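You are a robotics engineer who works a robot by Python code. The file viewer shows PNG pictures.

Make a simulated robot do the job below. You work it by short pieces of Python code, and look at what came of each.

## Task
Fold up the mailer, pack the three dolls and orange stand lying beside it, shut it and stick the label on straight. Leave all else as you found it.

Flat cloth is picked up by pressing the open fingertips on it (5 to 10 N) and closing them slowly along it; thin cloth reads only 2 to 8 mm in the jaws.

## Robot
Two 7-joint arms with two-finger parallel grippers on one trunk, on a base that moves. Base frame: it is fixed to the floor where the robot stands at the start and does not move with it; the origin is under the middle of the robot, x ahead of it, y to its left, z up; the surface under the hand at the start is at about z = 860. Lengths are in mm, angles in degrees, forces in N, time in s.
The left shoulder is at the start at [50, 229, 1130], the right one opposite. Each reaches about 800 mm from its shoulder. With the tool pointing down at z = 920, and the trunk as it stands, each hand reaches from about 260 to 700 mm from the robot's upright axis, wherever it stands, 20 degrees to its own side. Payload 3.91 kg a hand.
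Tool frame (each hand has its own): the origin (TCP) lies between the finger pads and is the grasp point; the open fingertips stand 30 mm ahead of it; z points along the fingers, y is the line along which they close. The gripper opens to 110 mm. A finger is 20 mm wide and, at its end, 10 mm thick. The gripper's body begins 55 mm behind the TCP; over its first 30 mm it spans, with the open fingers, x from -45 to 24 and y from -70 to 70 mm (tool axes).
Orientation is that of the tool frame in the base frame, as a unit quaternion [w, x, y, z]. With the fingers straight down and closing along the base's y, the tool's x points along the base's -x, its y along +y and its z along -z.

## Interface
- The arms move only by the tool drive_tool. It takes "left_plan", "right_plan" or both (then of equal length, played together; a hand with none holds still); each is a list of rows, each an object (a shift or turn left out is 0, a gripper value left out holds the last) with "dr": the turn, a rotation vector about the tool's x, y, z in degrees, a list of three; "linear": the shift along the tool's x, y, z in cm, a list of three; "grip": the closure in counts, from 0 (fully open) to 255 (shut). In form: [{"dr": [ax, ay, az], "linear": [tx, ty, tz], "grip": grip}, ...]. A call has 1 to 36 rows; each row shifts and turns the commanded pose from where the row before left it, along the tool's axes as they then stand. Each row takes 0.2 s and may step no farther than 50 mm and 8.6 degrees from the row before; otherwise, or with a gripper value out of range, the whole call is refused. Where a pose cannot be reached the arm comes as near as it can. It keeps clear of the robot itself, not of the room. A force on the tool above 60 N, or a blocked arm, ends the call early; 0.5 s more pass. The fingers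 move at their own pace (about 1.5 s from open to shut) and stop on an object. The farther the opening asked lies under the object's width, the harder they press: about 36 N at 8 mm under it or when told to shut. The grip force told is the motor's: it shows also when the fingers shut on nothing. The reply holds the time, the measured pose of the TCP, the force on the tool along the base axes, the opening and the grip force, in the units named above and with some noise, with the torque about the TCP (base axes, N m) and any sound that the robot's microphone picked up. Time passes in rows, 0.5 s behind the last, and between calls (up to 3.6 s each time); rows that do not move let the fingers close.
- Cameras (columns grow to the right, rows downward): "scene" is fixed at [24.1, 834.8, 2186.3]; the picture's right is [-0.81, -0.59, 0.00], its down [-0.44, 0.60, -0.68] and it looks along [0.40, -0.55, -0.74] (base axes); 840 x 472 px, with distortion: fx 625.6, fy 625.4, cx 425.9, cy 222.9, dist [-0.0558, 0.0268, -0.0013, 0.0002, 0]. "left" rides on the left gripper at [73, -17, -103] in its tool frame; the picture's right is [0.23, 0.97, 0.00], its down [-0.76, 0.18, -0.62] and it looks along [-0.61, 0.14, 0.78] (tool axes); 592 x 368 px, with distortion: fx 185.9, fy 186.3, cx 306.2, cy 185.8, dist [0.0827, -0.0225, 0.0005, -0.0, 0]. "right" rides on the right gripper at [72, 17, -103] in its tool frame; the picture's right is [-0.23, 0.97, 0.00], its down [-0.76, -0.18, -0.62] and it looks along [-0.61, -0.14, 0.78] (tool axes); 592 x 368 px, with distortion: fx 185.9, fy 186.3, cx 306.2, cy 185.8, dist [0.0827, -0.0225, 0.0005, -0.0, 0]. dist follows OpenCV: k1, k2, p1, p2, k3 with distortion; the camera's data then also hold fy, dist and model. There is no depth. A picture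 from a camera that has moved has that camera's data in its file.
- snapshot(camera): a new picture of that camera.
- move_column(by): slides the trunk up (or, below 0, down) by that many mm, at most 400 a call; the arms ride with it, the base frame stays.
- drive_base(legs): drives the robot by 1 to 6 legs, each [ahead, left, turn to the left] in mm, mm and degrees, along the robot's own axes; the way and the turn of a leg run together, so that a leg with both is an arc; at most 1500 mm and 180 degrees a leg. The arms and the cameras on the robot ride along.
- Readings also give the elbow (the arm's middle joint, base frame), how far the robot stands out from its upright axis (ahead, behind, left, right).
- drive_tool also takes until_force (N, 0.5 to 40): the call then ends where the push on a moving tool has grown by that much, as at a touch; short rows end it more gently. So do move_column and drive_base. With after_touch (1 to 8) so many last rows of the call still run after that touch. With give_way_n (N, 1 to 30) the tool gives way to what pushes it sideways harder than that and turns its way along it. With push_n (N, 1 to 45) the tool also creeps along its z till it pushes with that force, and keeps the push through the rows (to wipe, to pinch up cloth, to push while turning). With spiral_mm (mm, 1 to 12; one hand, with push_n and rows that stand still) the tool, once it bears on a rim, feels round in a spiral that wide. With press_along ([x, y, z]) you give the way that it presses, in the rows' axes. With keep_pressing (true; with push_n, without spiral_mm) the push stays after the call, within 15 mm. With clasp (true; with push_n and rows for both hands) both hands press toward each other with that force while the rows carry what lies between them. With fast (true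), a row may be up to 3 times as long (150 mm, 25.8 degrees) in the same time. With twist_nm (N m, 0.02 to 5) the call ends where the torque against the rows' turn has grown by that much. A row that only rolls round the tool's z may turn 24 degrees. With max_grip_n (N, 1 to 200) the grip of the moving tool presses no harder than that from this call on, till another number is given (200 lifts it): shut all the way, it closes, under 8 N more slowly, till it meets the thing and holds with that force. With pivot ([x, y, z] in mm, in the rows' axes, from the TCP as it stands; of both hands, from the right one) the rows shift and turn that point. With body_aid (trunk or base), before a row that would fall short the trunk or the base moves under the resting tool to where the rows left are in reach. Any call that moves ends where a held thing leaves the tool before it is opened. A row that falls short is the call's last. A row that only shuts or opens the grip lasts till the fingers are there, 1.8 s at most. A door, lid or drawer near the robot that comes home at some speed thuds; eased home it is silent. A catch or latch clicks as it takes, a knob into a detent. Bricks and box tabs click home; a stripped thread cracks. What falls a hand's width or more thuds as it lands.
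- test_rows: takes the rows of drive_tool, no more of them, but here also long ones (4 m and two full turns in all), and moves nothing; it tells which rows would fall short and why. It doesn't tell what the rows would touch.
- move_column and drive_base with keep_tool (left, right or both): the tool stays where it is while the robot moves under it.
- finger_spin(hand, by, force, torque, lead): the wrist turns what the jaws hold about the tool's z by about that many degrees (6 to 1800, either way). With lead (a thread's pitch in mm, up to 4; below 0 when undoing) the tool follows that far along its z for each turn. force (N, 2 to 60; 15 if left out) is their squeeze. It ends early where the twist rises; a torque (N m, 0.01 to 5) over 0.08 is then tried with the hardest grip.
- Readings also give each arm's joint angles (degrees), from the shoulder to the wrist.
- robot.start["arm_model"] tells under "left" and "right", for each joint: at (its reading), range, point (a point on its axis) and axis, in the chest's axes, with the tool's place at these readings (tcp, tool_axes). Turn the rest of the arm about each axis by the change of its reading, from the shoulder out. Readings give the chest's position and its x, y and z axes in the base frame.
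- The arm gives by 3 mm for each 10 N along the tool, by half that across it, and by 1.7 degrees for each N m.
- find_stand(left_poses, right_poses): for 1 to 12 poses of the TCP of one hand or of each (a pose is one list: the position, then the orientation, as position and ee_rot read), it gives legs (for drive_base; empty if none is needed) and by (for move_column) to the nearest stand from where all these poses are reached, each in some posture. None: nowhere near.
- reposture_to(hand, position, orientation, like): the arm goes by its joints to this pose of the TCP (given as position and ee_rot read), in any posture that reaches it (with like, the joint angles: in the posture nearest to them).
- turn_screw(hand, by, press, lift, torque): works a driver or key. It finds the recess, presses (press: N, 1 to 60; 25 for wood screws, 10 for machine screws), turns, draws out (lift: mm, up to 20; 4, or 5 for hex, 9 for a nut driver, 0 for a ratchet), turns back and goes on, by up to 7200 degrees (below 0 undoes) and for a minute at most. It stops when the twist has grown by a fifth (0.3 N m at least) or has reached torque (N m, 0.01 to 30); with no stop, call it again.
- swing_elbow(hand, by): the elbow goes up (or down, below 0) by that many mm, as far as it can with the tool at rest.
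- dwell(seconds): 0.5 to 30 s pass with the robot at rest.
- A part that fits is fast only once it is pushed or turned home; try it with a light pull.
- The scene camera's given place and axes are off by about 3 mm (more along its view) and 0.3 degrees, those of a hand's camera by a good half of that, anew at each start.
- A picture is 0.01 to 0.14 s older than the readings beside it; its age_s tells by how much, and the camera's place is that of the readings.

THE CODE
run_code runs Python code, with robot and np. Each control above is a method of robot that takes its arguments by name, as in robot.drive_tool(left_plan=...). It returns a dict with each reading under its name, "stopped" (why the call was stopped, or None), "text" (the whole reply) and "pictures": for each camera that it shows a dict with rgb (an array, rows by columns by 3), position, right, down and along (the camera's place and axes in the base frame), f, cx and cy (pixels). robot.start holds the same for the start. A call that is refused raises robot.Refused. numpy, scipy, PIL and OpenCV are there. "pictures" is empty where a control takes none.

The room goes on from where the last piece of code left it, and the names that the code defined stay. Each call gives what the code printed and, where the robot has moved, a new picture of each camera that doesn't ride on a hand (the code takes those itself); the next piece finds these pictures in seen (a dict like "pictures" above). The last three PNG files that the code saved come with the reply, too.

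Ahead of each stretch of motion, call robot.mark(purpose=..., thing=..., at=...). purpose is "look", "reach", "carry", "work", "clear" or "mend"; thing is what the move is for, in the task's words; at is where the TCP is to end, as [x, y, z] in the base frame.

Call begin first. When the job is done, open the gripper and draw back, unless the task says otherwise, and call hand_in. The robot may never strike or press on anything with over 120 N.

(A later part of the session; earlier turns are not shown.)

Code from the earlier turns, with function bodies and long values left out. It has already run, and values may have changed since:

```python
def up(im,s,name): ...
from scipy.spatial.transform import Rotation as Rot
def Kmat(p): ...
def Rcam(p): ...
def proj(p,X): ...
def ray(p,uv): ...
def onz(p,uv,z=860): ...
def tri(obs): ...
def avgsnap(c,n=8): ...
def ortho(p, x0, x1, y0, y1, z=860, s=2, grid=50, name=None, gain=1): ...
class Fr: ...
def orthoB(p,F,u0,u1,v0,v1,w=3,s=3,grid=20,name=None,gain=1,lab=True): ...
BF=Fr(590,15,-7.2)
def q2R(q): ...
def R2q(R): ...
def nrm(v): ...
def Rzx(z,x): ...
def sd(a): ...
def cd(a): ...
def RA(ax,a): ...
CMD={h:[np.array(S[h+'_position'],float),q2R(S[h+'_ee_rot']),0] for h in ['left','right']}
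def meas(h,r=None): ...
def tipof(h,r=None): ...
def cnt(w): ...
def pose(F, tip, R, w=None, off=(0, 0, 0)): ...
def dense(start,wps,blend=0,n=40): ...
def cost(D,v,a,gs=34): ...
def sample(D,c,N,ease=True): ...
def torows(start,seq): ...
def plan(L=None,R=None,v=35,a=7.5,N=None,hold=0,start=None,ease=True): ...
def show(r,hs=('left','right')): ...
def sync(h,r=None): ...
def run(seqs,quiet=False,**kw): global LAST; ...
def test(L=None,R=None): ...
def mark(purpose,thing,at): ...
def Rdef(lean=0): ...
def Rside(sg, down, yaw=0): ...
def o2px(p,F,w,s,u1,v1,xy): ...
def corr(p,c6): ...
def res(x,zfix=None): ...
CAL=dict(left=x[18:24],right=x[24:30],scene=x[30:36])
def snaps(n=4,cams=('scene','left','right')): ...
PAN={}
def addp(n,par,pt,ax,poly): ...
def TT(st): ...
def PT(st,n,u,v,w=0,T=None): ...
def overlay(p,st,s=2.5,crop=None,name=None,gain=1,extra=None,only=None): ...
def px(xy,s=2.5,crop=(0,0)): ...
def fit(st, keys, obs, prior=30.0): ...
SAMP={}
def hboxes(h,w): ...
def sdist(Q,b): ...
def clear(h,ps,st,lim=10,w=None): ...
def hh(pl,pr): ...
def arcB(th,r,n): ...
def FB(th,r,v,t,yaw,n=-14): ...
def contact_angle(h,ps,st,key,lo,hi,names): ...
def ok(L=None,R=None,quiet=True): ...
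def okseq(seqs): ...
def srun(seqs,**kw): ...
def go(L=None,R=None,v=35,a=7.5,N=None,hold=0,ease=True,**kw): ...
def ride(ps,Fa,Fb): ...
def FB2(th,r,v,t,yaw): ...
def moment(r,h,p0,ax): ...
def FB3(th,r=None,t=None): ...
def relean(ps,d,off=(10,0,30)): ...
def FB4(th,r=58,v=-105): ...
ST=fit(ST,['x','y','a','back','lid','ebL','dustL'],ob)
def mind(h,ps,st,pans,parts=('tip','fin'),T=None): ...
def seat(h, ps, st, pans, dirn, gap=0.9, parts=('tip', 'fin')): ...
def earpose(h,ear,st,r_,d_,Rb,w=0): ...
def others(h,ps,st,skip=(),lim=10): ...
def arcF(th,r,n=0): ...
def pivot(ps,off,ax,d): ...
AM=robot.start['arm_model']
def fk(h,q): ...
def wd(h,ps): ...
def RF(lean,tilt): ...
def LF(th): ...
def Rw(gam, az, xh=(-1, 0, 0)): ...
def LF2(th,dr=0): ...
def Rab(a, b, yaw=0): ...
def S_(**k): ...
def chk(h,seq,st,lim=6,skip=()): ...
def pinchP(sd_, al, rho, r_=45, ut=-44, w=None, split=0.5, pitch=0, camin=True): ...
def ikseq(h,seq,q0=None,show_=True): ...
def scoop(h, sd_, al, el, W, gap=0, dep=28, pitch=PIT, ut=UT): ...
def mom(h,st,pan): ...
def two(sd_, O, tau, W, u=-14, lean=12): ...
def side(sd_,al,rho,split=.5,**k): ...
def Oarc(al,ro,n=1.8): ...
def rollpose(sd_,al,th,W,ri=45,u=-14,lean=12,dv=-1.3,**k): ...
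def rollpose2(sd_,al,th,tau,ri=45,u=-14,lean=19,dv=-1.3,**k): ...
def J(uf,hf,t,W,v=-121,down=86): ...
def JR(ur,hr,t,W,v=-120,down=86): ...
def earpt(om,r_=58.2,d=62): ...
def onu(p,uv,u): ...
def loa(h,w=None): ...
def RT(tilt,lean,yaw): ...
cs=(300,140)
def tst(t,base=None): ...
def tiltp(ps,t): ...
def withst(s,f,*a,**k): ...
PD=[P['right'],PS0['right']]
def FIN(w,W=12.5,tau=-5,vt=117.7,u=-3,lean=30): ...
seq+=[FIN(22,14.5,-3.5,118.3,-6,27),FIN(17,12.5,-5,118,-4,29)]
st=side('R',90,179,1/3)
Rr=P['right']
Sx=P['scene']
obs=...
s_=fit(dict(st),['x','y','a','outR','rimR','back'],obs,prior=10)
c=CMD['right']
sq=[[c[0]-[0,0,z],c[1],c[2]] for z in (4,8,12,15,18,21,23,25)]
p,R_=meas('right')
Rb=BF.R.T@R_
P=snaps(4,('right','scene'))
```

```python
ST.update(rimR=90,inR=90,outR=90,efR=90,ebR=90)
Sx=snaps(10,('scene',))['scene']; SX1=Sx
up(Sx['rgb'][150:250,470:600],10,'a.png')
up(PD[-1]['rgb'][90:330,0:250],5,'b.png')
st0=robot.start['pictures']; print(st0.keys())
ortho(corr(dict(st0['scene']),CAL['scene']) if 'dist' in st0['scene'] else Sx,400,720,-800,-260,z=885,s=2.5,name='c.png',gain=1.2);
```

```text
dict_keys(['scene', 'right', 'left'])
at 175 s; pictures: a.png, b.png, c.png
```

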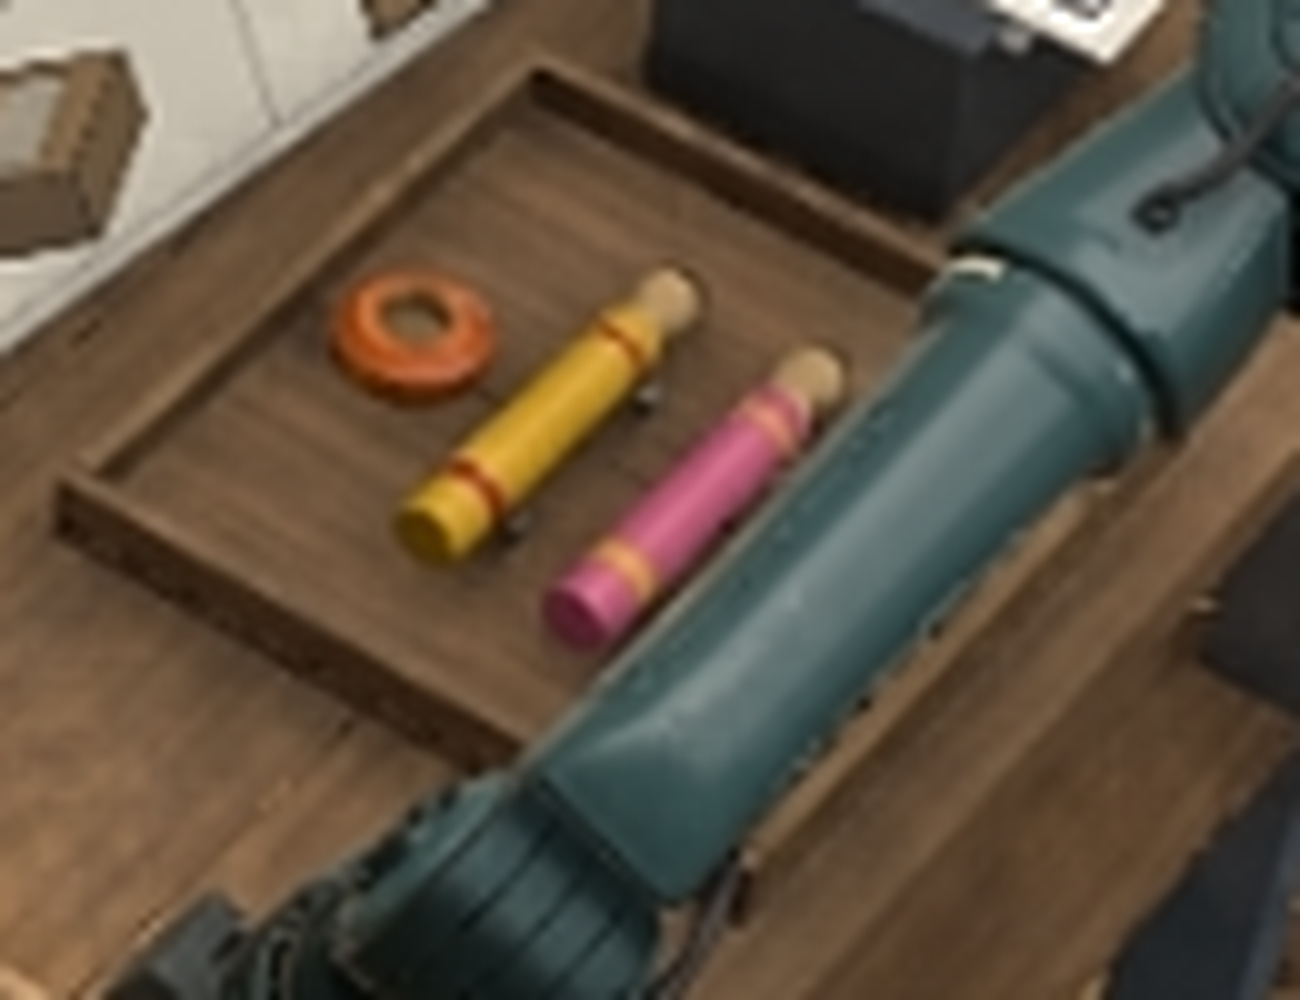

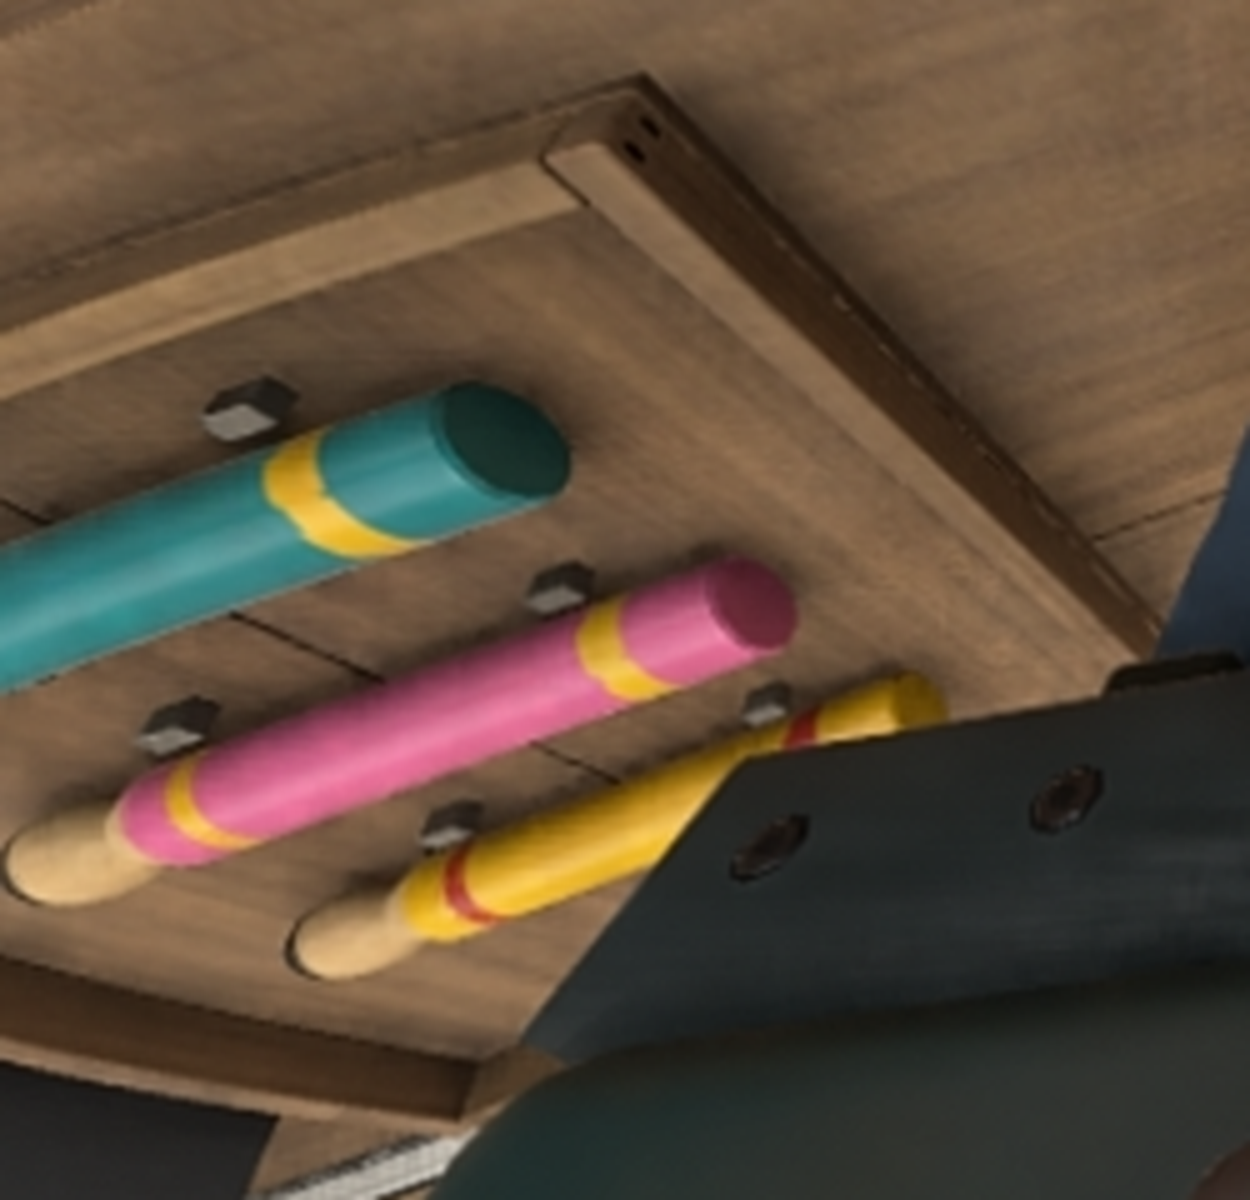

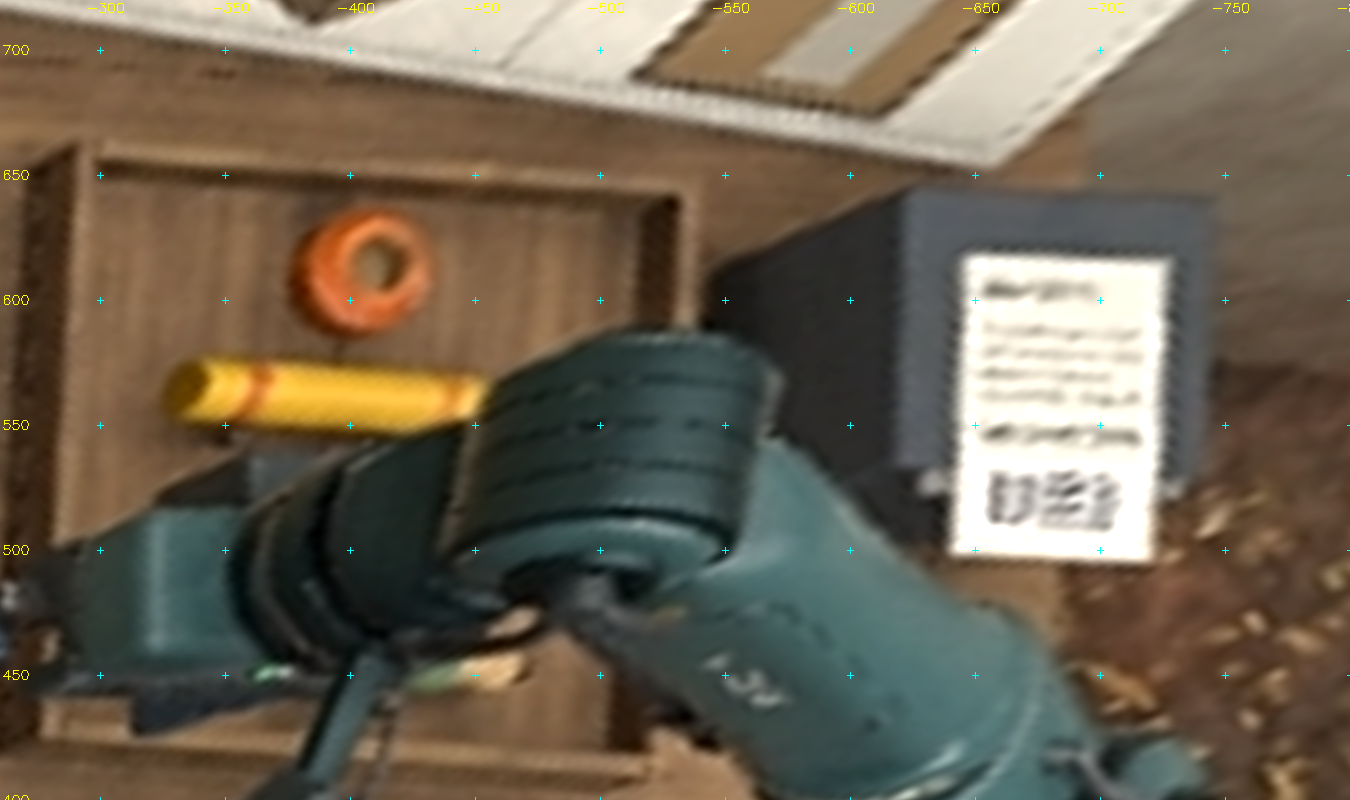

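```python
H=PD[-1]; sc=lambda xy:px(xy,10,(470,150)); hc=lambda xy:px(xy,5,(0,90)); s5=lambda xy:px(xy,5,cs)
F_={}
for n,o in dict(yf=[(Sx,sc((425,535))),(H,hc((918,704)))],pf=[(Sx,sc((575,622))),(H,hc((752,603))),(PD[2],px((318,637)))],tf=[(Sx,s5((1217,398))),(H,hc((505,440))),(PD[2],px((166,572))),(PD[0],px((406,533)))],
   yh=[(Sx,sc((668,298))),(H,hc((348,932)))],ph=[(Sx,sc((812,378))),(H,hc((75,857)))],
   trayc=[(Sx,s5((1222,483))),(H,hc((605,143))),(PD[2],px((221,371)))]).items():
    X,e=tri(o); F_[n]=X; print(n,X.round(1),e)
print('th',onz(Sx,s5((1330,280)),F_['ph'][2]).round(1))
for z in (875,880,885,890,895): print(z,onz(Sx,sc((418,312)),z).round(1),onz(Sx,sc((412,335)),z).round(1))
# diameters
def dia(p,a,b,X): 
    r1,r2=ray(p,[a,b]); return np.linalg.norm(X-p['position'])*np.arccos(r1@r2)
print(dia(H,hc((440,392)),hc((565,490)),F_['tf']),dia(H,hc((718,562)),hc((785,645)),F_['pf']),dia(Sx,sc((330,335)),sc((496,335)),np.array([612,-405,885])))
ortho(H,420,640,-540,-270,z=F_['pf'][2],s=4,grid=20,name='a.png',gain=1.2);
```

```text
yf [ 569.3 -342.2  874.7] [array([-0.2,  0.4]), array([-0.8,  0.9])]
pf [ 516.5 -339.   874.7] [array([-0.1,  0.1]), array([-0.8, -0.5]), array([0.9, 0.7])]
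tf [ 461.2 -331.5  881.4] [array([-0.1,  1. ]), array([-2.4,  1. ]), array([1.1, 1.8]), array([0.2, 0.4])]
yh [ 561.2 -474.5  875.1] [array([ 0.2, -0. ]), array([ 0.8, -0.2])]
ph [ 507.1 -465.7  879.3] [array([0.3, 0. ]), array([ 1.5, -0. ])]
trayc [ 423.5 -273.2  888.7] [array([0.9, 0.7]), array([-1.3, -1. ]), array([7.1, 4.9])]
th [[ 455.8 -460.5  879.3]]
875 [[ 619.8 -423.6  875. ]] [[ 616.1 -413.8  875. ]]
880 [[ 617.5 -418.7  880. ]] [[ 613.8 -409.1  880. ]]
885 [[ 615.2 -413.9  885. ]] [[ 611.5 -404.3  885. ]]
890 [[ 613.  -409.1  890. ]] [[ 609.3 -399.5  890. ]]
895 [[ 610.7 -404.3  895. ]] [[ 607.  -394.8  895. ]]
21.40193829396188 22.10069779899383 49.39077658780835
at 175 s; pictures: a.png
```

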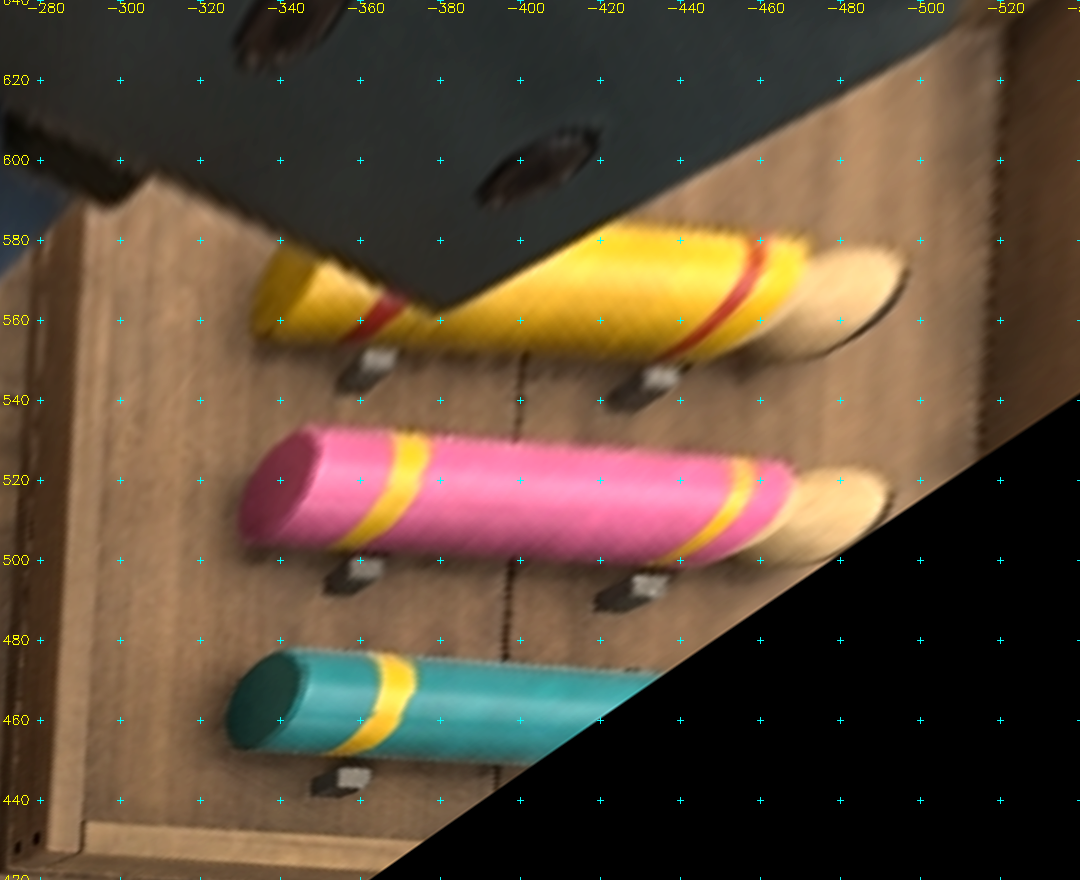

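```python
ST.update(x=521.3,y=29.0,front=87,back=89); BF.set(ST['x'],ST['y'],ST['a'],862)
WF=Fr(0,0,0,0)
def Rd(lean,tilt,yaw=0): return RA([0,0,1],yaw)@RA([0,1,0],-lean)@Rzx([0,sd(tilt),-cd(tilt)],[0,1,0])
DG=6
DOL={'teal':np.array([458.5,-401,877.5]),'pink':np.array([512,-404.5,877.5]),'yellow':np.array([565.5,-408,877.5])}
def dpose(F,c,lean,tilt,W,yaw=0): return pose(F,c,Rd(lean,tilt,yaw),W,off=(0,0,-DG))
LH=[*meas('left'),255]
for tilt in (10,15,20):
  for u0,ln in ((52,32),(50,28),(22,22),(20,18),(-9,3),(-9,6)):
    ps=dpose(BF,(u0,-8,16),ln,tilt,28)
    print(tilt,u0,ln,wd('right',ps),clear('right',ps,ST,12)[:4],hh(LH,ps)[0])
for k,ln in (('teal',0),('pink',8),('yellow',15)):
    ps=dpose(WF,DOL[k],ln,15,38,-3.6); print(k,wd('right',ps)); ikseq('right',[ps],q0=[80,55,-80,100,-80,70,-40])
print(AM['right']['range'])
```

```text
10 52 32 471 [(-2.7, 'tip-', 'table'), (-1.6, 'tip-', 'base', (35, -10)), (2.4, 'tip+', 'back', (97, -16)), (7.3, 'body', 'lid', (192, -45))] (10.9, 'wrist', 'cam')
10 50 28 480 [(-1.5, 'tip-', 'table'), (-0.4, 'tip-', 'base', (35, -14)), (2.5, 'body', 'lid', (188, -45)), (3.8, 'tip+', 'back', (97, -16))] (12.4, 'wrist', 'cam')
10 22 22 471 [(0.2, 'tip-', 'base', (3, -14)), (0.5, 'tip-', 'table'), (5.0, 'body', 'front', (-147, -48))] (8.5, 'wrist', 'cam')
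10 20 18 481 [(1.3, 'tip-', 'base', (-1, -14)), (1.9, 'tip-', 'table'), (9.3, 'body', 'front', (-147, -36))] (9.4, 'wrist', 'cam')
10 -9 3 502 [(7.1, 'tip-', 'base', (-33, -18)), (7.7, 'tip-', 'table'), (9.1, 'tip+', 'base', (7, -18)), (9.7, 'tip+', 'table')] (13.4, 'wrist', 'cam')
10 -9 6 493 [(5.9, 'tip-', 'base', (-33, -14)), (6.5, 'tip-', 'table'), (9.8, 'tip+', 'base', (7, -18)), (10.0, 'body', 'front', (-147, -46))] (8.4, 'wrist', 'cam')
15 52 32 465 [(-3.3, 'tip-', 'table'), (-1.6, 'tip-', 'base', (35, -10)), (1.8, 'tip+', 'back', (97, -16)), (5.2, 'body', 'lid', (188, -53))] (14.0, 'body', 'cam')
15 50 28 474 [(-2.1, 'tip-', 'table'), (-1.1, 'tip-', 'base', (35, -14)), (1.5, 'body', 'lid', (188, -53)), (3.7, 'tip+', 'back', (97, -16))] (23.1, 'body', 'cam')
15 22 22 465 [(-0.5, 'tip-', 'base', (3, -14)), (-0.2, 'tip-', 'table'), (5.0, 'body', 'front', (-147, -48))] (12.7, 'body', 'cam')
15 20 18 474 [(0.8, 'tip-', 'base', (-1, -14)), (1.2, 'tip-', 'table'), (9.3, 'body', 'front', (-147, -56))] (19.3, 'wrist', 'cam')
15 -9 3 495 [(6.3, 'tip-', 'base', (-33, -14)), (7.0, 'tip-', 'table'), (8.3, 'tip+', 'base', (7, -14)), (9.0, 'tip+', 'table')] (22.1, 'wrist', 'cam')
15 -9 6 485 [(5.2, 'tip-', 'base', (-33, -14)), (5.8, 'tip-', 'table'), (6.4, 'body', 'front', (-147, -52)), (9.0, 'tip+', 'base', (7, -14))] (19.3, 'wrist', 'cam')
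20 52 32 461 [(-3.9, 'tip-', 'table'), (-1.6, 'tip-', 'base', (35, -10)), (1.7, 'tip+', 'back', (97, -16)), (3.1, 'body', 'lid', (184, -57))] (15.5, 'body', 'cam')
20 50 28 469 [(-2.7, 'tip-', 'table'), (-1.4, 'tip-', 'base', (35, -14)), (-0.4, 'body', 'lid', (184, -57)), (3.7, 'tip+', 'back', (97, -12))] (23.7, 'body', 'cam')
20 22 22 460 [(-0.8, 'tip-', 'table'), (-0.7, 'tip-', 'base', (3, -14)), (5.0, 'body', 'front', (-147, -48))] (13.4, 'body', 'cam')
20 20 18 469 [(0.6, 'tip-', 'base', (-1, -14)), (0.6, 'tip-', 'table'), (9.3, 'body', 'front', (-147, -48)), (11.5, 'tip+', 'base', (35, -14))] (21.4, 'body', 'cam')
20 -9 3 489 [(5.5, 'tip-', 'base', (-33, -14)), (5.8, 'body', 'front', (-147, -58)), (6.3, 'tip-', 'table'), (7.5, 'tip+', 'base', (7, -14))] (31.2, 'body', 'cam')
20 -9 6 479 [(2.2, 'body', 'front', (-147, -58)), (4.4, 'tip-', 'base', (-33, -14)), (5.1, 'tip-', 'table'), (8.3, 'tip+', 'base', (7, -14))] (25.0, 'body', 'cam')
teal 469
[ 77.  72. -82.  87. -79.  81. -73.] 0.0 [ 162. -517. 1108.]
pink 491
[ 78.  67. -82.  81. -82.  74. -76.] 0.0 [ 184. -507. 1104.]
yellow 518
[ 78.  61. -81.  72. -83.  69. -81.] 0.0 [ 210. -492. 1099.]
[[-66.0, 170.0], [-23.0, 147.0], [-147.0, 147.0], [2.0, 144.0], [-164.0, 164.0], [-115.0, 115.0], [-172.0, 172.0]]
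at 175 s; pictures: none, as the robot has not moved
```

```python
TL=17
c=CMD['right']; pm=meas('right')[0]
w1=[np.array([c[0][0],c[0][1],pm[2]+2]),c[1],cnt(24)]
w2=[w1[0]+BF.R@np.array([-6,-2,45]),c[1],cnt(30)]
gT=dpose(WF,DOL['teal'],0,TL,38,-3.6); hT=[gT[0]-gT[1][:,2]*50,gT[1],gT[2]]
def mixR(a,b,f): return a@Rot.from_rotvec(Rot.from_matrix(a.T@b).as_rotvec()*f).as_matrix()
w3=[w1[0]+BF.R@np.array([-12,-18,88]),mixR(c[1],gT[1],.1),cnt(36)]
w4=[np.array([478,-280,1000.]),mixR(c[1],gT[1],.65),gT[2]]
s0=[[c[0]*.5+w1[0]*.5,c[1],c[2]],w1]
s1=plan(R=[w2,w3,w4,hT],v=40,a=8.3,start={'right':w1})['right']
print(len(s1),[(i,clear('right',p,ST,7)[:1]) for i,p in enumerate(s1) if clear('right',p,ST,7)],[hh(LH,p)[0][0] for p in s1])
mark('clear','right side wall of the mailer',w2[0]); 
assert okseq({'right':s0+s1})
mark('reach','teal doll',gT[0])
r=srun({'right':s0+s1})
P=snaps(4)
def dl(k): d=np.array([sd(3.6),cd(3.6),0]); c=DOL[k]; return [(c+d*68+[s,0,0],c-d*73+[s,0,0]) for s in (-11,0,11)]
EX=sum([dl(k) for k in DOL],[])
overlay(P['scene'],ST,5,(300,140,600,400),'a.png',extra=EX)
overlay(P['right'],None,2.5,name='c.png',extra=EX);
```

```text
15 [(0, [(4.4, 'tip+', 'inR', (-13, -245))]), (1, [(3.4, 'tip+', 'inR', (-17, -213))])] [83.0, 89.3, 103.6, 127.4, 154.0, 183.0, 206.7, 228.3, 252.1, 279.1, 311.5, 347.3, 385.9, 420.3, 437.4]
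t 178.4 stopped: None {}
left tipB [ -7.9 115.8   9.2] err [0.1 2.3 1.3] rot 0.4 F [0.4, -0.3, 2.6] w 9.0 gf 24.3 q [94.7, 39.2, -107.7, 110.0, -118.6, 67.9, -101.7]
right tipB [ -55.9 -444.5   65. ] err [-1.  -0.   7.5] rot 1.1 F [-0.8, -1.1, -0.5] w 37.7 gf 0.1 q [99.6, 73.7, -100.9, 86.9, -72.0, 83.7, -74.5]
  > right joints allow a turn about the tool's z of: [250.0, -90.0]
at 178 s; pictures: scene, a.png, c.png
```

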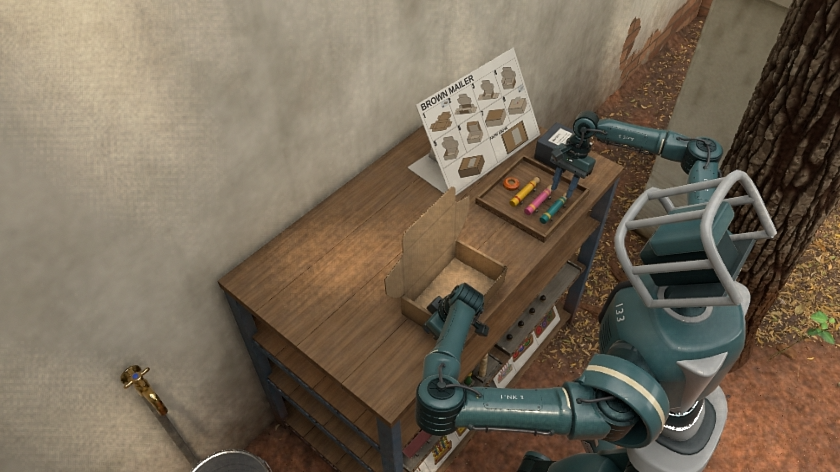

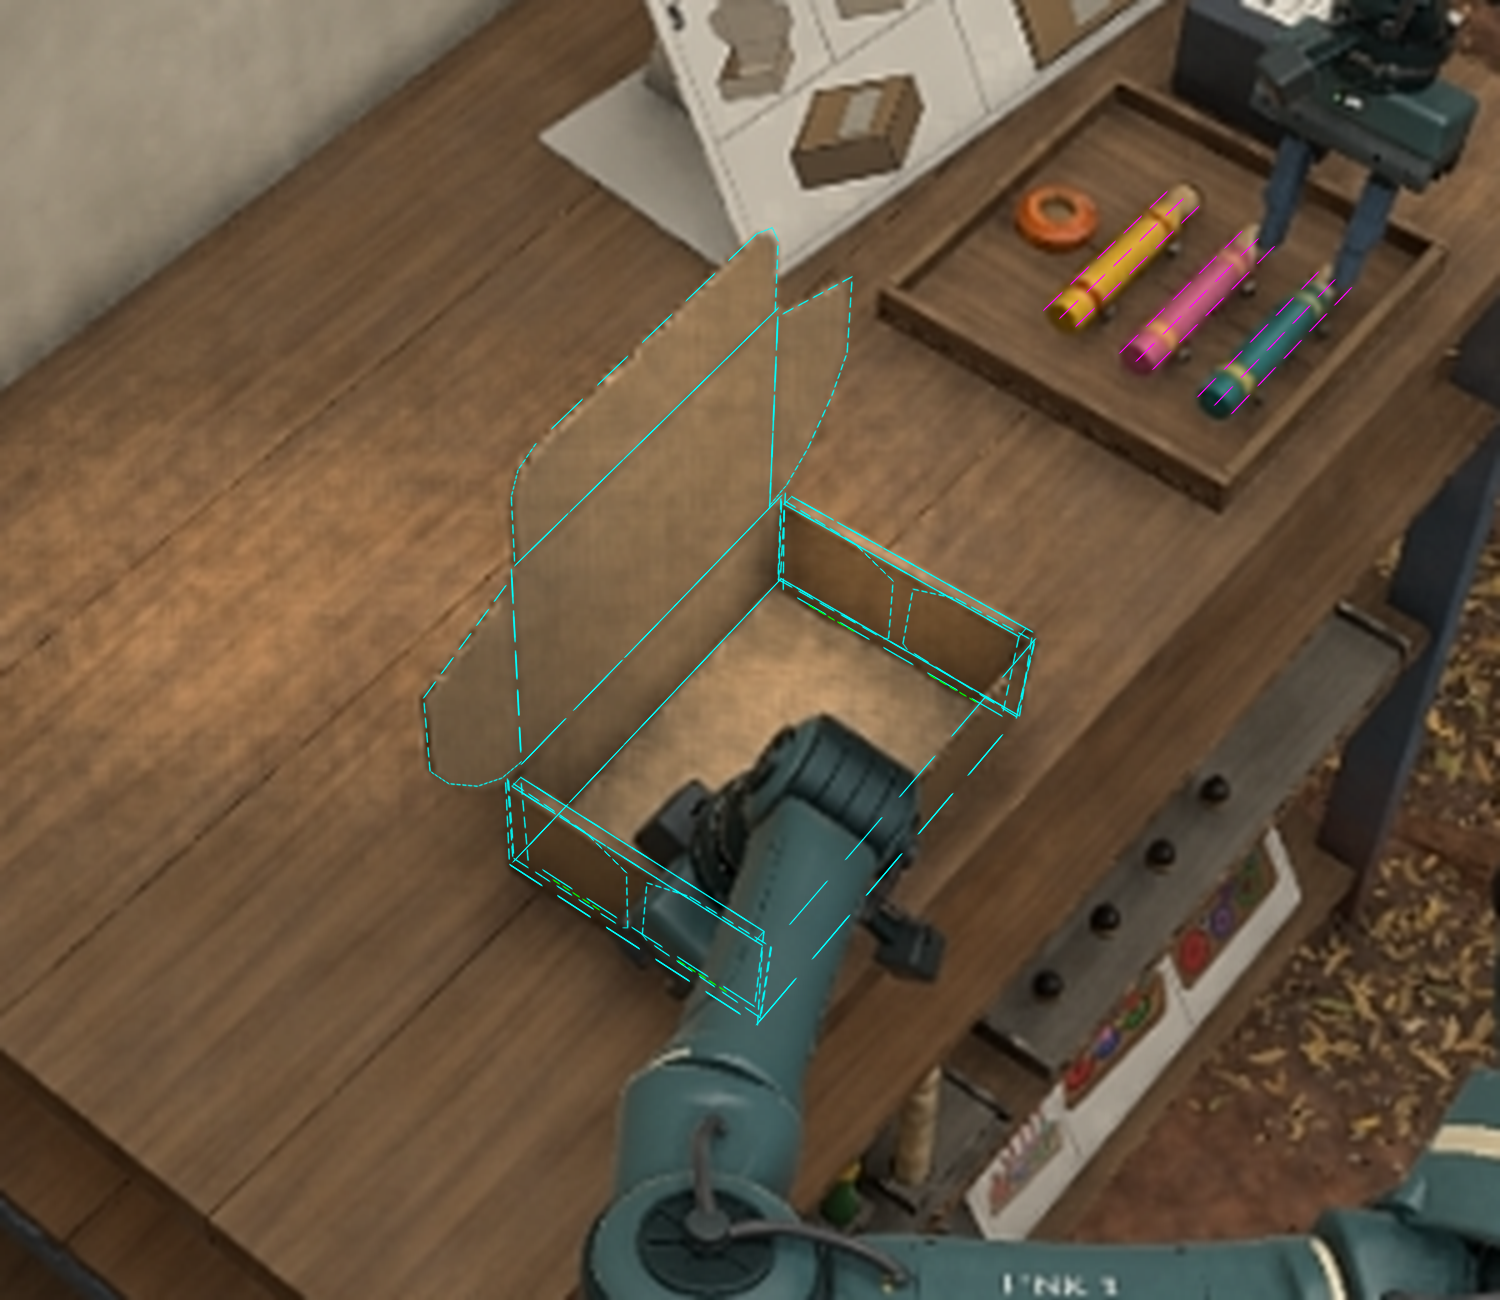

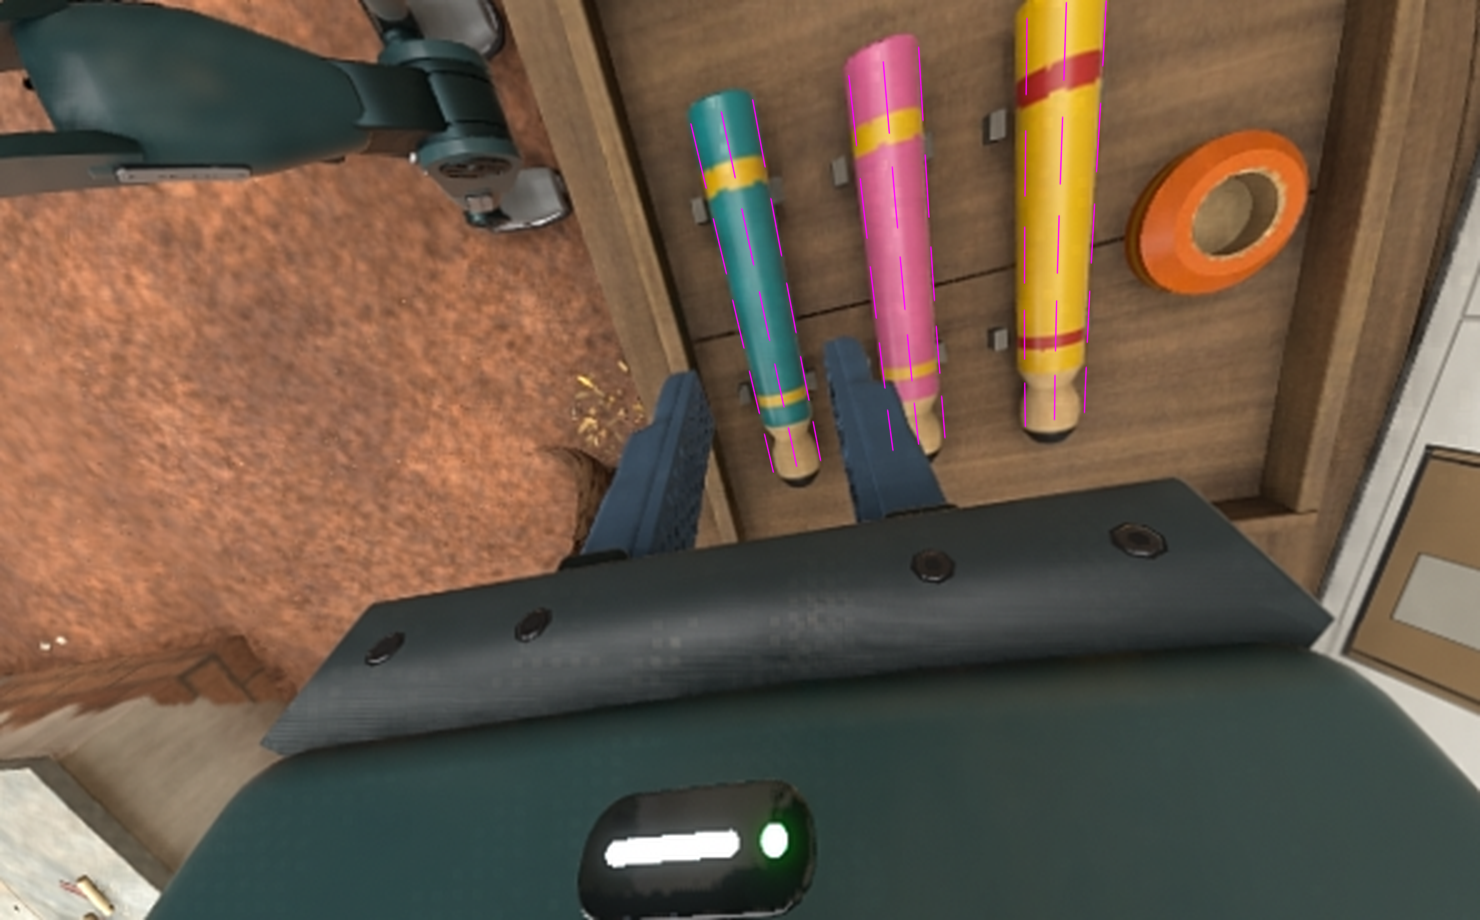

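```python
sync('right'); H2=P['right']
for n,o in dict(st=[(Sx,sc((418,312))),(H2,px((1241,213)))],
  peg1=[(H,hc((235,422))),(H2,px((699,210)))],peg2=[(H,hc((553,601))),(H2,px((839,171)))],peg3=[(H,hc((763,712))),(H2,px((998,126)))],peg4=[(H,hc((443,836))),(H2,px((1000,339)))],
  yh=[(Sx,sc((668,298))),(H,hc((348,932))),(H2,px((1050,410)))],ph=[(Sx,sc((812,378))),(H,hc((75,857))),(H2,px((918,432)))]).items():
    X,e=tri(o); print(n,X.round(1),e)
for z in (862,865,868,871):
    print(z,onz(H2,[px((700,342)),px((830,310)),px((975,276)),px((1110,241))],z)[:,:2].round(1).tolist(),onz(H,[hc((20,510)),hc((300,643)),hc((575,760))],z)[:,:2].round(1).tolist())
ortho(H2,420,680,-500,-310,z=877.5,s=5,grid=20,name='a.png',gain=1.2);
up(H2['rgb'][30:140,430:560],8,'b.png')
```

```text
st [ 614.5 -412.5  886.5] [array([-0.,  0.]), array([ 0.1, -0. ])]
peg1 [ 445.4 -357.4  875.6] [array([0.6, 0.1]), array([-0.2,  0.2])]
peg2 [ 497.2 -360.5  876. ] [array([-0., -0.]), array([ 0., -0.])]
peg3 [ 549.7 -364.3  874.4] [array([0.3, 0.1]), array([-0.4,  0.4])]
peg4 [ 544.6 -433.6  875.6] [array([0.4, 0.1]), array([-0.4,  0.2])]
yh [ 558.  -466.8  880.7] [array([0.1, 0.5]), array([1.9, 0.9]), array([-0.9,  1.3])]
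ph [ 506.4 -461.6  882.1] [array([-0. ,  0.2]), array([2.7, 0.7]), array([-1.4,  1.2])]
862 [[427.0, -402.4], [484.8, -405.3], [542.7, -409.4], [590.7, -411.9]] [[449.4, -409.0], [493.0, -411.7], [550.8, -414.6]]
865 [[427.7, -402.2], [484.7, -405.0], [541.8, -409.0], [589.0, -411.5]] [[448.4, -405.4], [491.2, -408.1], [548.1, -410.9]]
868 [[428.3, -402.0], [484.5, -404.7], [540.8, -408.7], [587.3, -411.1]] [[447.3, -401.9], [489.5, -404.5], [545.5, -407.3]]
871 [[429.0, -401.7], [484.4, -404.4], [539.8, -408.3], [585.7, -410.7]] [[446.2, -398.3], [487.7, -400.9], [542.8, -403.6]]
at 178 s; pictures: a.png, b.png
```

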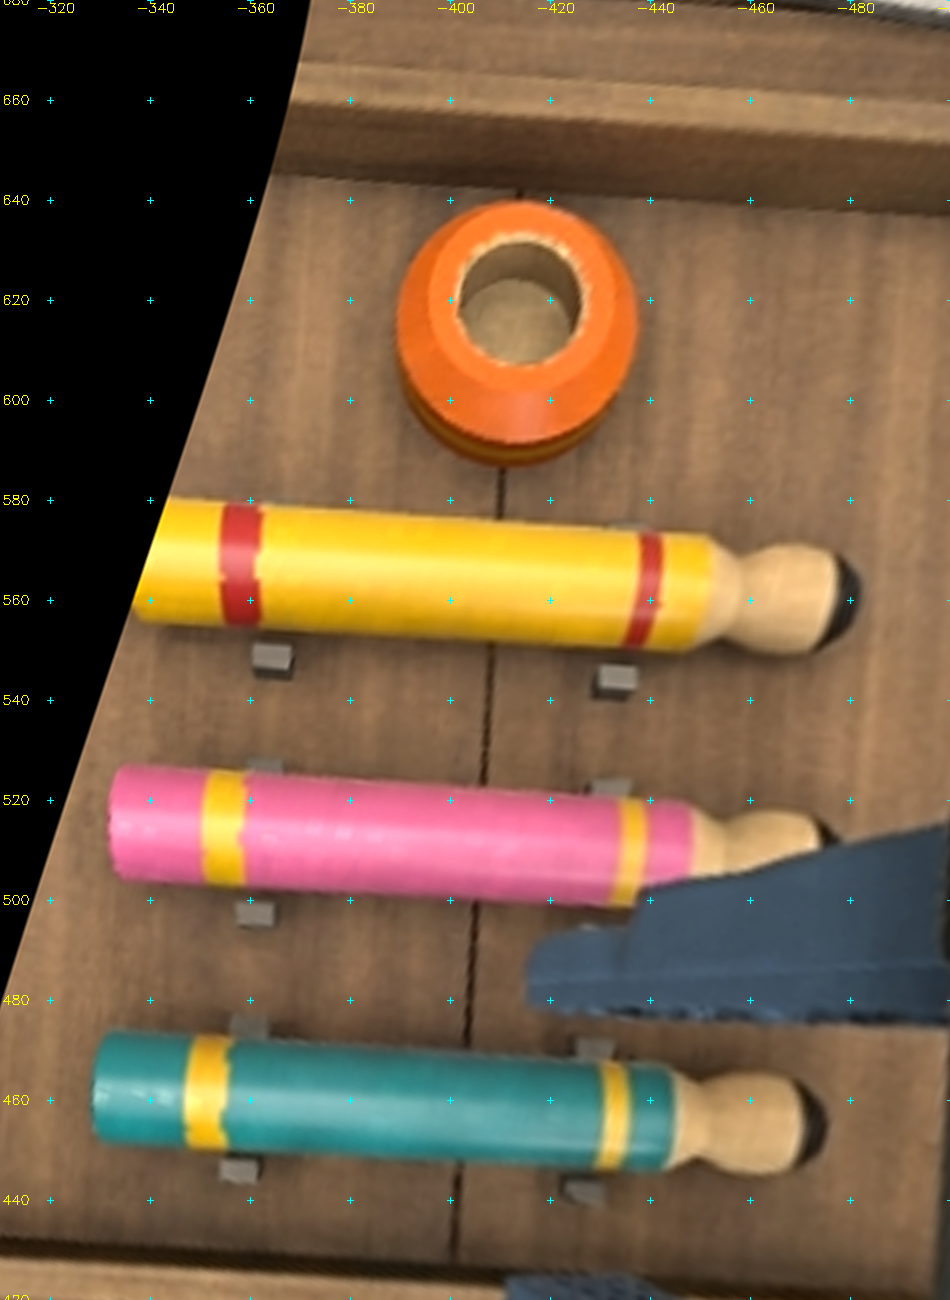

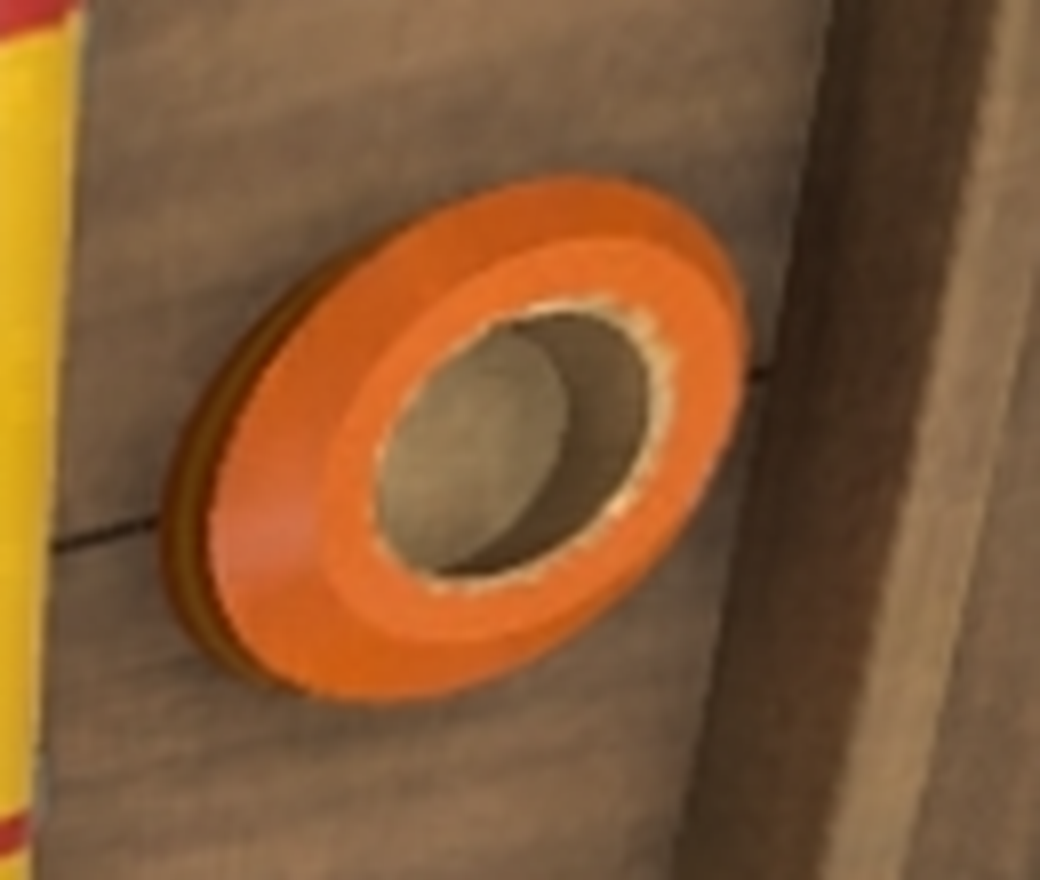

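```python
DOL={'teal':np.array([459.2,-398,879.]),'pink':np.array([511.7,-401,879.]),'yellow':np.array([564.2,-404.5,879.])}
gT=dpose(WF,DOL['teal']-[0,0,.5],0,TL,36,-3.6)
s=plan(R=[gT],v=20,N=4)['right']; s+=[[gT[0],gT[1],255]]*3
mark('reach','teal doll',gT[0])
r=srun({'right':s},max_grip_n=15)
def dollclear(ps,st=None):
    # least distance of the held doll's skin from the box panels
    st=st or ST; T=TT(st); c=ps[0]+ps[1][:,2]*(30-DG); ax=ps[1]@np.array([cd(TL),0,sd(TL)]); best=(1e9,)
    for n in PAN:
        Q=SAMP[n]@T[n][0].T+T[n][1]-c; t=np.clip(Q@ax,-72,64); d=np.linalg.norm(Q-t[:,None]*ax,axis=1).min()-12.4
        if d<best[0]: best=(round(float(d),1),n)
    return best
def carry(g,u0,ln,wc=17,v0=-4,ln0=0):
    up_=[g[0]+np.array([0,2,45.]),g[1],255]
    W=[up_,dpose(BF,(min(-25,u0-25),-290,118),ln0*.6+ln*.35,TL,0,-1.2),dpose(BF,(min(-5,u0-12),-100,122),ln*.8,TL,0),dpose(BF,(u0-62*np.tan(np.radians(ln)),v0-8,wc+72),ln,TL,0),dpose(BF,(u0-25*np.tan(np.radians(ln)),v0,wc+25),ln,TL,0),dpose(BF,(u0,v0,wc),ln,TL,0)]
    return W
W=carry(CMD['right'],44,26,17.5); s1=plan(R=W,v=40,a=7)['right']
for p in s1: 
    q=[p[0],p[1],cnt(22)]; print(BF.B(p[0]+24*p[1][:,2]).round(),dollclear(p),clear('right',q,ST,15)[:2],hh(LH,q)[0])
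print(okseq({'right':s1}))
```

```text
t 181.0 stopped: None {}
left tipB [ -7.9 115.8   9.2] err [0.1 2.3 1.3] rot 0.4 F [0.5, 0.4, 3.8] w 9.0 gf 24.3 q [94.7, 39.2, -107.7, 110.0, -118.6, 68.0, -101.7]
right tipB [ -54.  -424.5   10. ] err [-0.1  2.  -0.8] rot 0.4 F [0.4, -0.2, 0.2] w 20.7 gf 13.3 q [92.8, 71.7, -102.3, 87.4, -72.4, 75.5, -74.3]
  > right joints allow a turn about the tool's z of: [250.0, -90.0]
[ -54. -427.   34.] (231.8, 'outR') [] (415.8, 'body', 'cam')
[ -53. -422.   63.] (226.2, 'outR') [] (413.7, 'body', 'cam')
[ -46. -387.   78.] (191.4, 'outR') [] (381.6, 'body', 'cam')
[ -38. -352.   92.] (157.5, 'outR') [] (350.7, 'body', 'cam')
[ -31. -317.  107.] (125.7, 'outR') [] (321.3, 'body', 'cam')
[ -24. -281.  118.] (95.8, 'outR') [] (291.7, 'body', 'cam')
[ -20. -243.  119.] (63.2, 'outR') [] (256.9, 'body', 'cam')
[ -16. -205.  120.] (38.8, 'rimR') [] (220.2, 'wrist', 'cam')
[ -12. -167.  120.] (34.2, 'rimR') [] (182.1, 'wrist', 'cam')
[  -8. -129.  121.] (35.0, 'rimR') [] (144.2, 'wrist', 'cam')
[ -3. -91. 119.] (32.4, 'rimR') [] (107.3, 'wrist', 'cam')
[  4. -56. 106.] (19.4, 'rimR') [] (71.9, 'wrist', 'cam')
[ 12. -21.  93.] (14.2, 'rimR') [] (37.7, 'wrist', 'cam')
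[24. -7. 63.] (18.8, 'inR') [] (24.3, 'wrist', 'cam')
[36. -4. 33.] (19.7, 'base') [(10.3, 'body', 'lid', (200, -49))] (21.5, 'wrist', 'cam')
[44. -4. 18.] (4.2, 'base') [(1.1, 'tip-', 'table'), (1.5, 'tip-', 'base', (31, -10))] (22.6, 'wrist', 'cam')
True
at 181 s; pictures: scene
```

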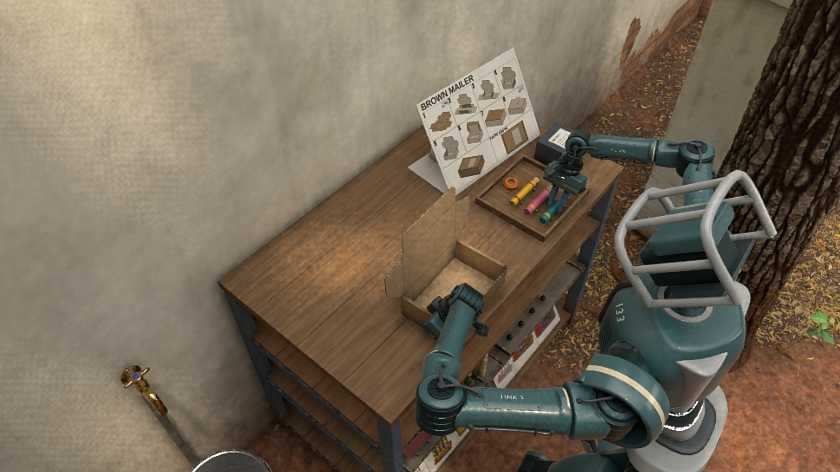

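```python
def carry_rows(g,u0,ln,wc,v0=-4,ln0=0):
    W=carry(g,u0,ln,wc,v0,ln0); s=plan(R=W[:-1],v=42,a=7,ease=False,start={'right':W[0]})['right']
    s0=[[g[0]+(W[0][0]-g[0])*f,g[1],255] for f in (.35,1)]
    e=[[W[-2][0]+(W[-1][0]-W[-2][0])*f,W[-1][1],255] for f in (.6,.9,1)]
    return s0+s+e
def release(ps,W=28,sh=2.0):
    j=ps[1][:,1]*np.sign(ps[1][:,1]@BF.R[:,0]); return [ps[0]+j*sh,ps[1],cnt(W)]
s=carry_rows(CMD['right'],44,26,17.5)
print([(round(float(np.linalg.norm(r_['dr'])),1),round(float(np.linalg.norm(r_['linear'])*10))) for r_ in torows(CMD['right'],s)],min(dollclear(p) for p in s[:-3]))
mark('carry','teal doll',s[-1][0])
r=srun({'right':s})
if not r['stopped'] and abs(r['right_gripper_width']-20.7)<1.5:
    rl=release(s[-1]); mark('clear','teal doll',rl[0]); r=srun({'right':[rl,rl]})
P=snaps(4)
overlay(P['scene'],None,5,(300,140,600,400),'a.png')
overlay(P['right'],ST,2.5,name='c.png',gain=1.3);
```

```text
[(0.0, 16), (0.0, 29), (2.5, 41), (2.5, 41), (2.5, 41), (2.5, 40), (2.5, 41), (2.5, 41), (2.5, 41), (2.5, 41), (2.3, 40), (2.2, 41), (1.6, 37), (0.0, 41), (0.0, 17), (0.0, 8), (0.0, 3)] (13.4, 'rimR')
t 184.8 stopped: None {}
left tipB [ -8.  115.9   9.2] err [0.  2.3 1.3] rot 0.5 F [0.3, -0.6, 3.1] w 9.0 gf 24.0 q [94.5, 39.2, -107.8, 109.9, -118.8, 67.9, -101.6]
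right tipB [44.9  1.2 11.8] err [-1.5  3.6 -0.5] rot 0.2 F [-0.1, 0.2, 1.4] w 20.7 gf 13.7 q [92.3, 16.4, -105.9, 86.6, -109.3, 51.5, -12.9]
  > right joints allow a turn about the tool's z of: [220.0, -160.0]
t 185.5 stopped: None {}
left tipB [ -8.2 115.8   9.2] err [-0.2  2.3  1.3] rot 0.4 F [0.8, 0.4, 3.2] w 9.0 gf 24.4 q [94.5, 39.2, -107.8, 110.0, -118.8, 67.8, -101.6]
right tipB [47.4  1.  15.2] err [-0.9  3.3  2. ] rot 0.2 F [1.3, 0.5, 2.0] w 27.9 gf 0.1 q [92.4, 16.3, -105.8, 86.3, -109.1, 51.5, -13.3]
  > right joints allow a turn about the tool's z of: [230.0, -160.0]
at 186 s; pictures: scene, a.png, c.png
```

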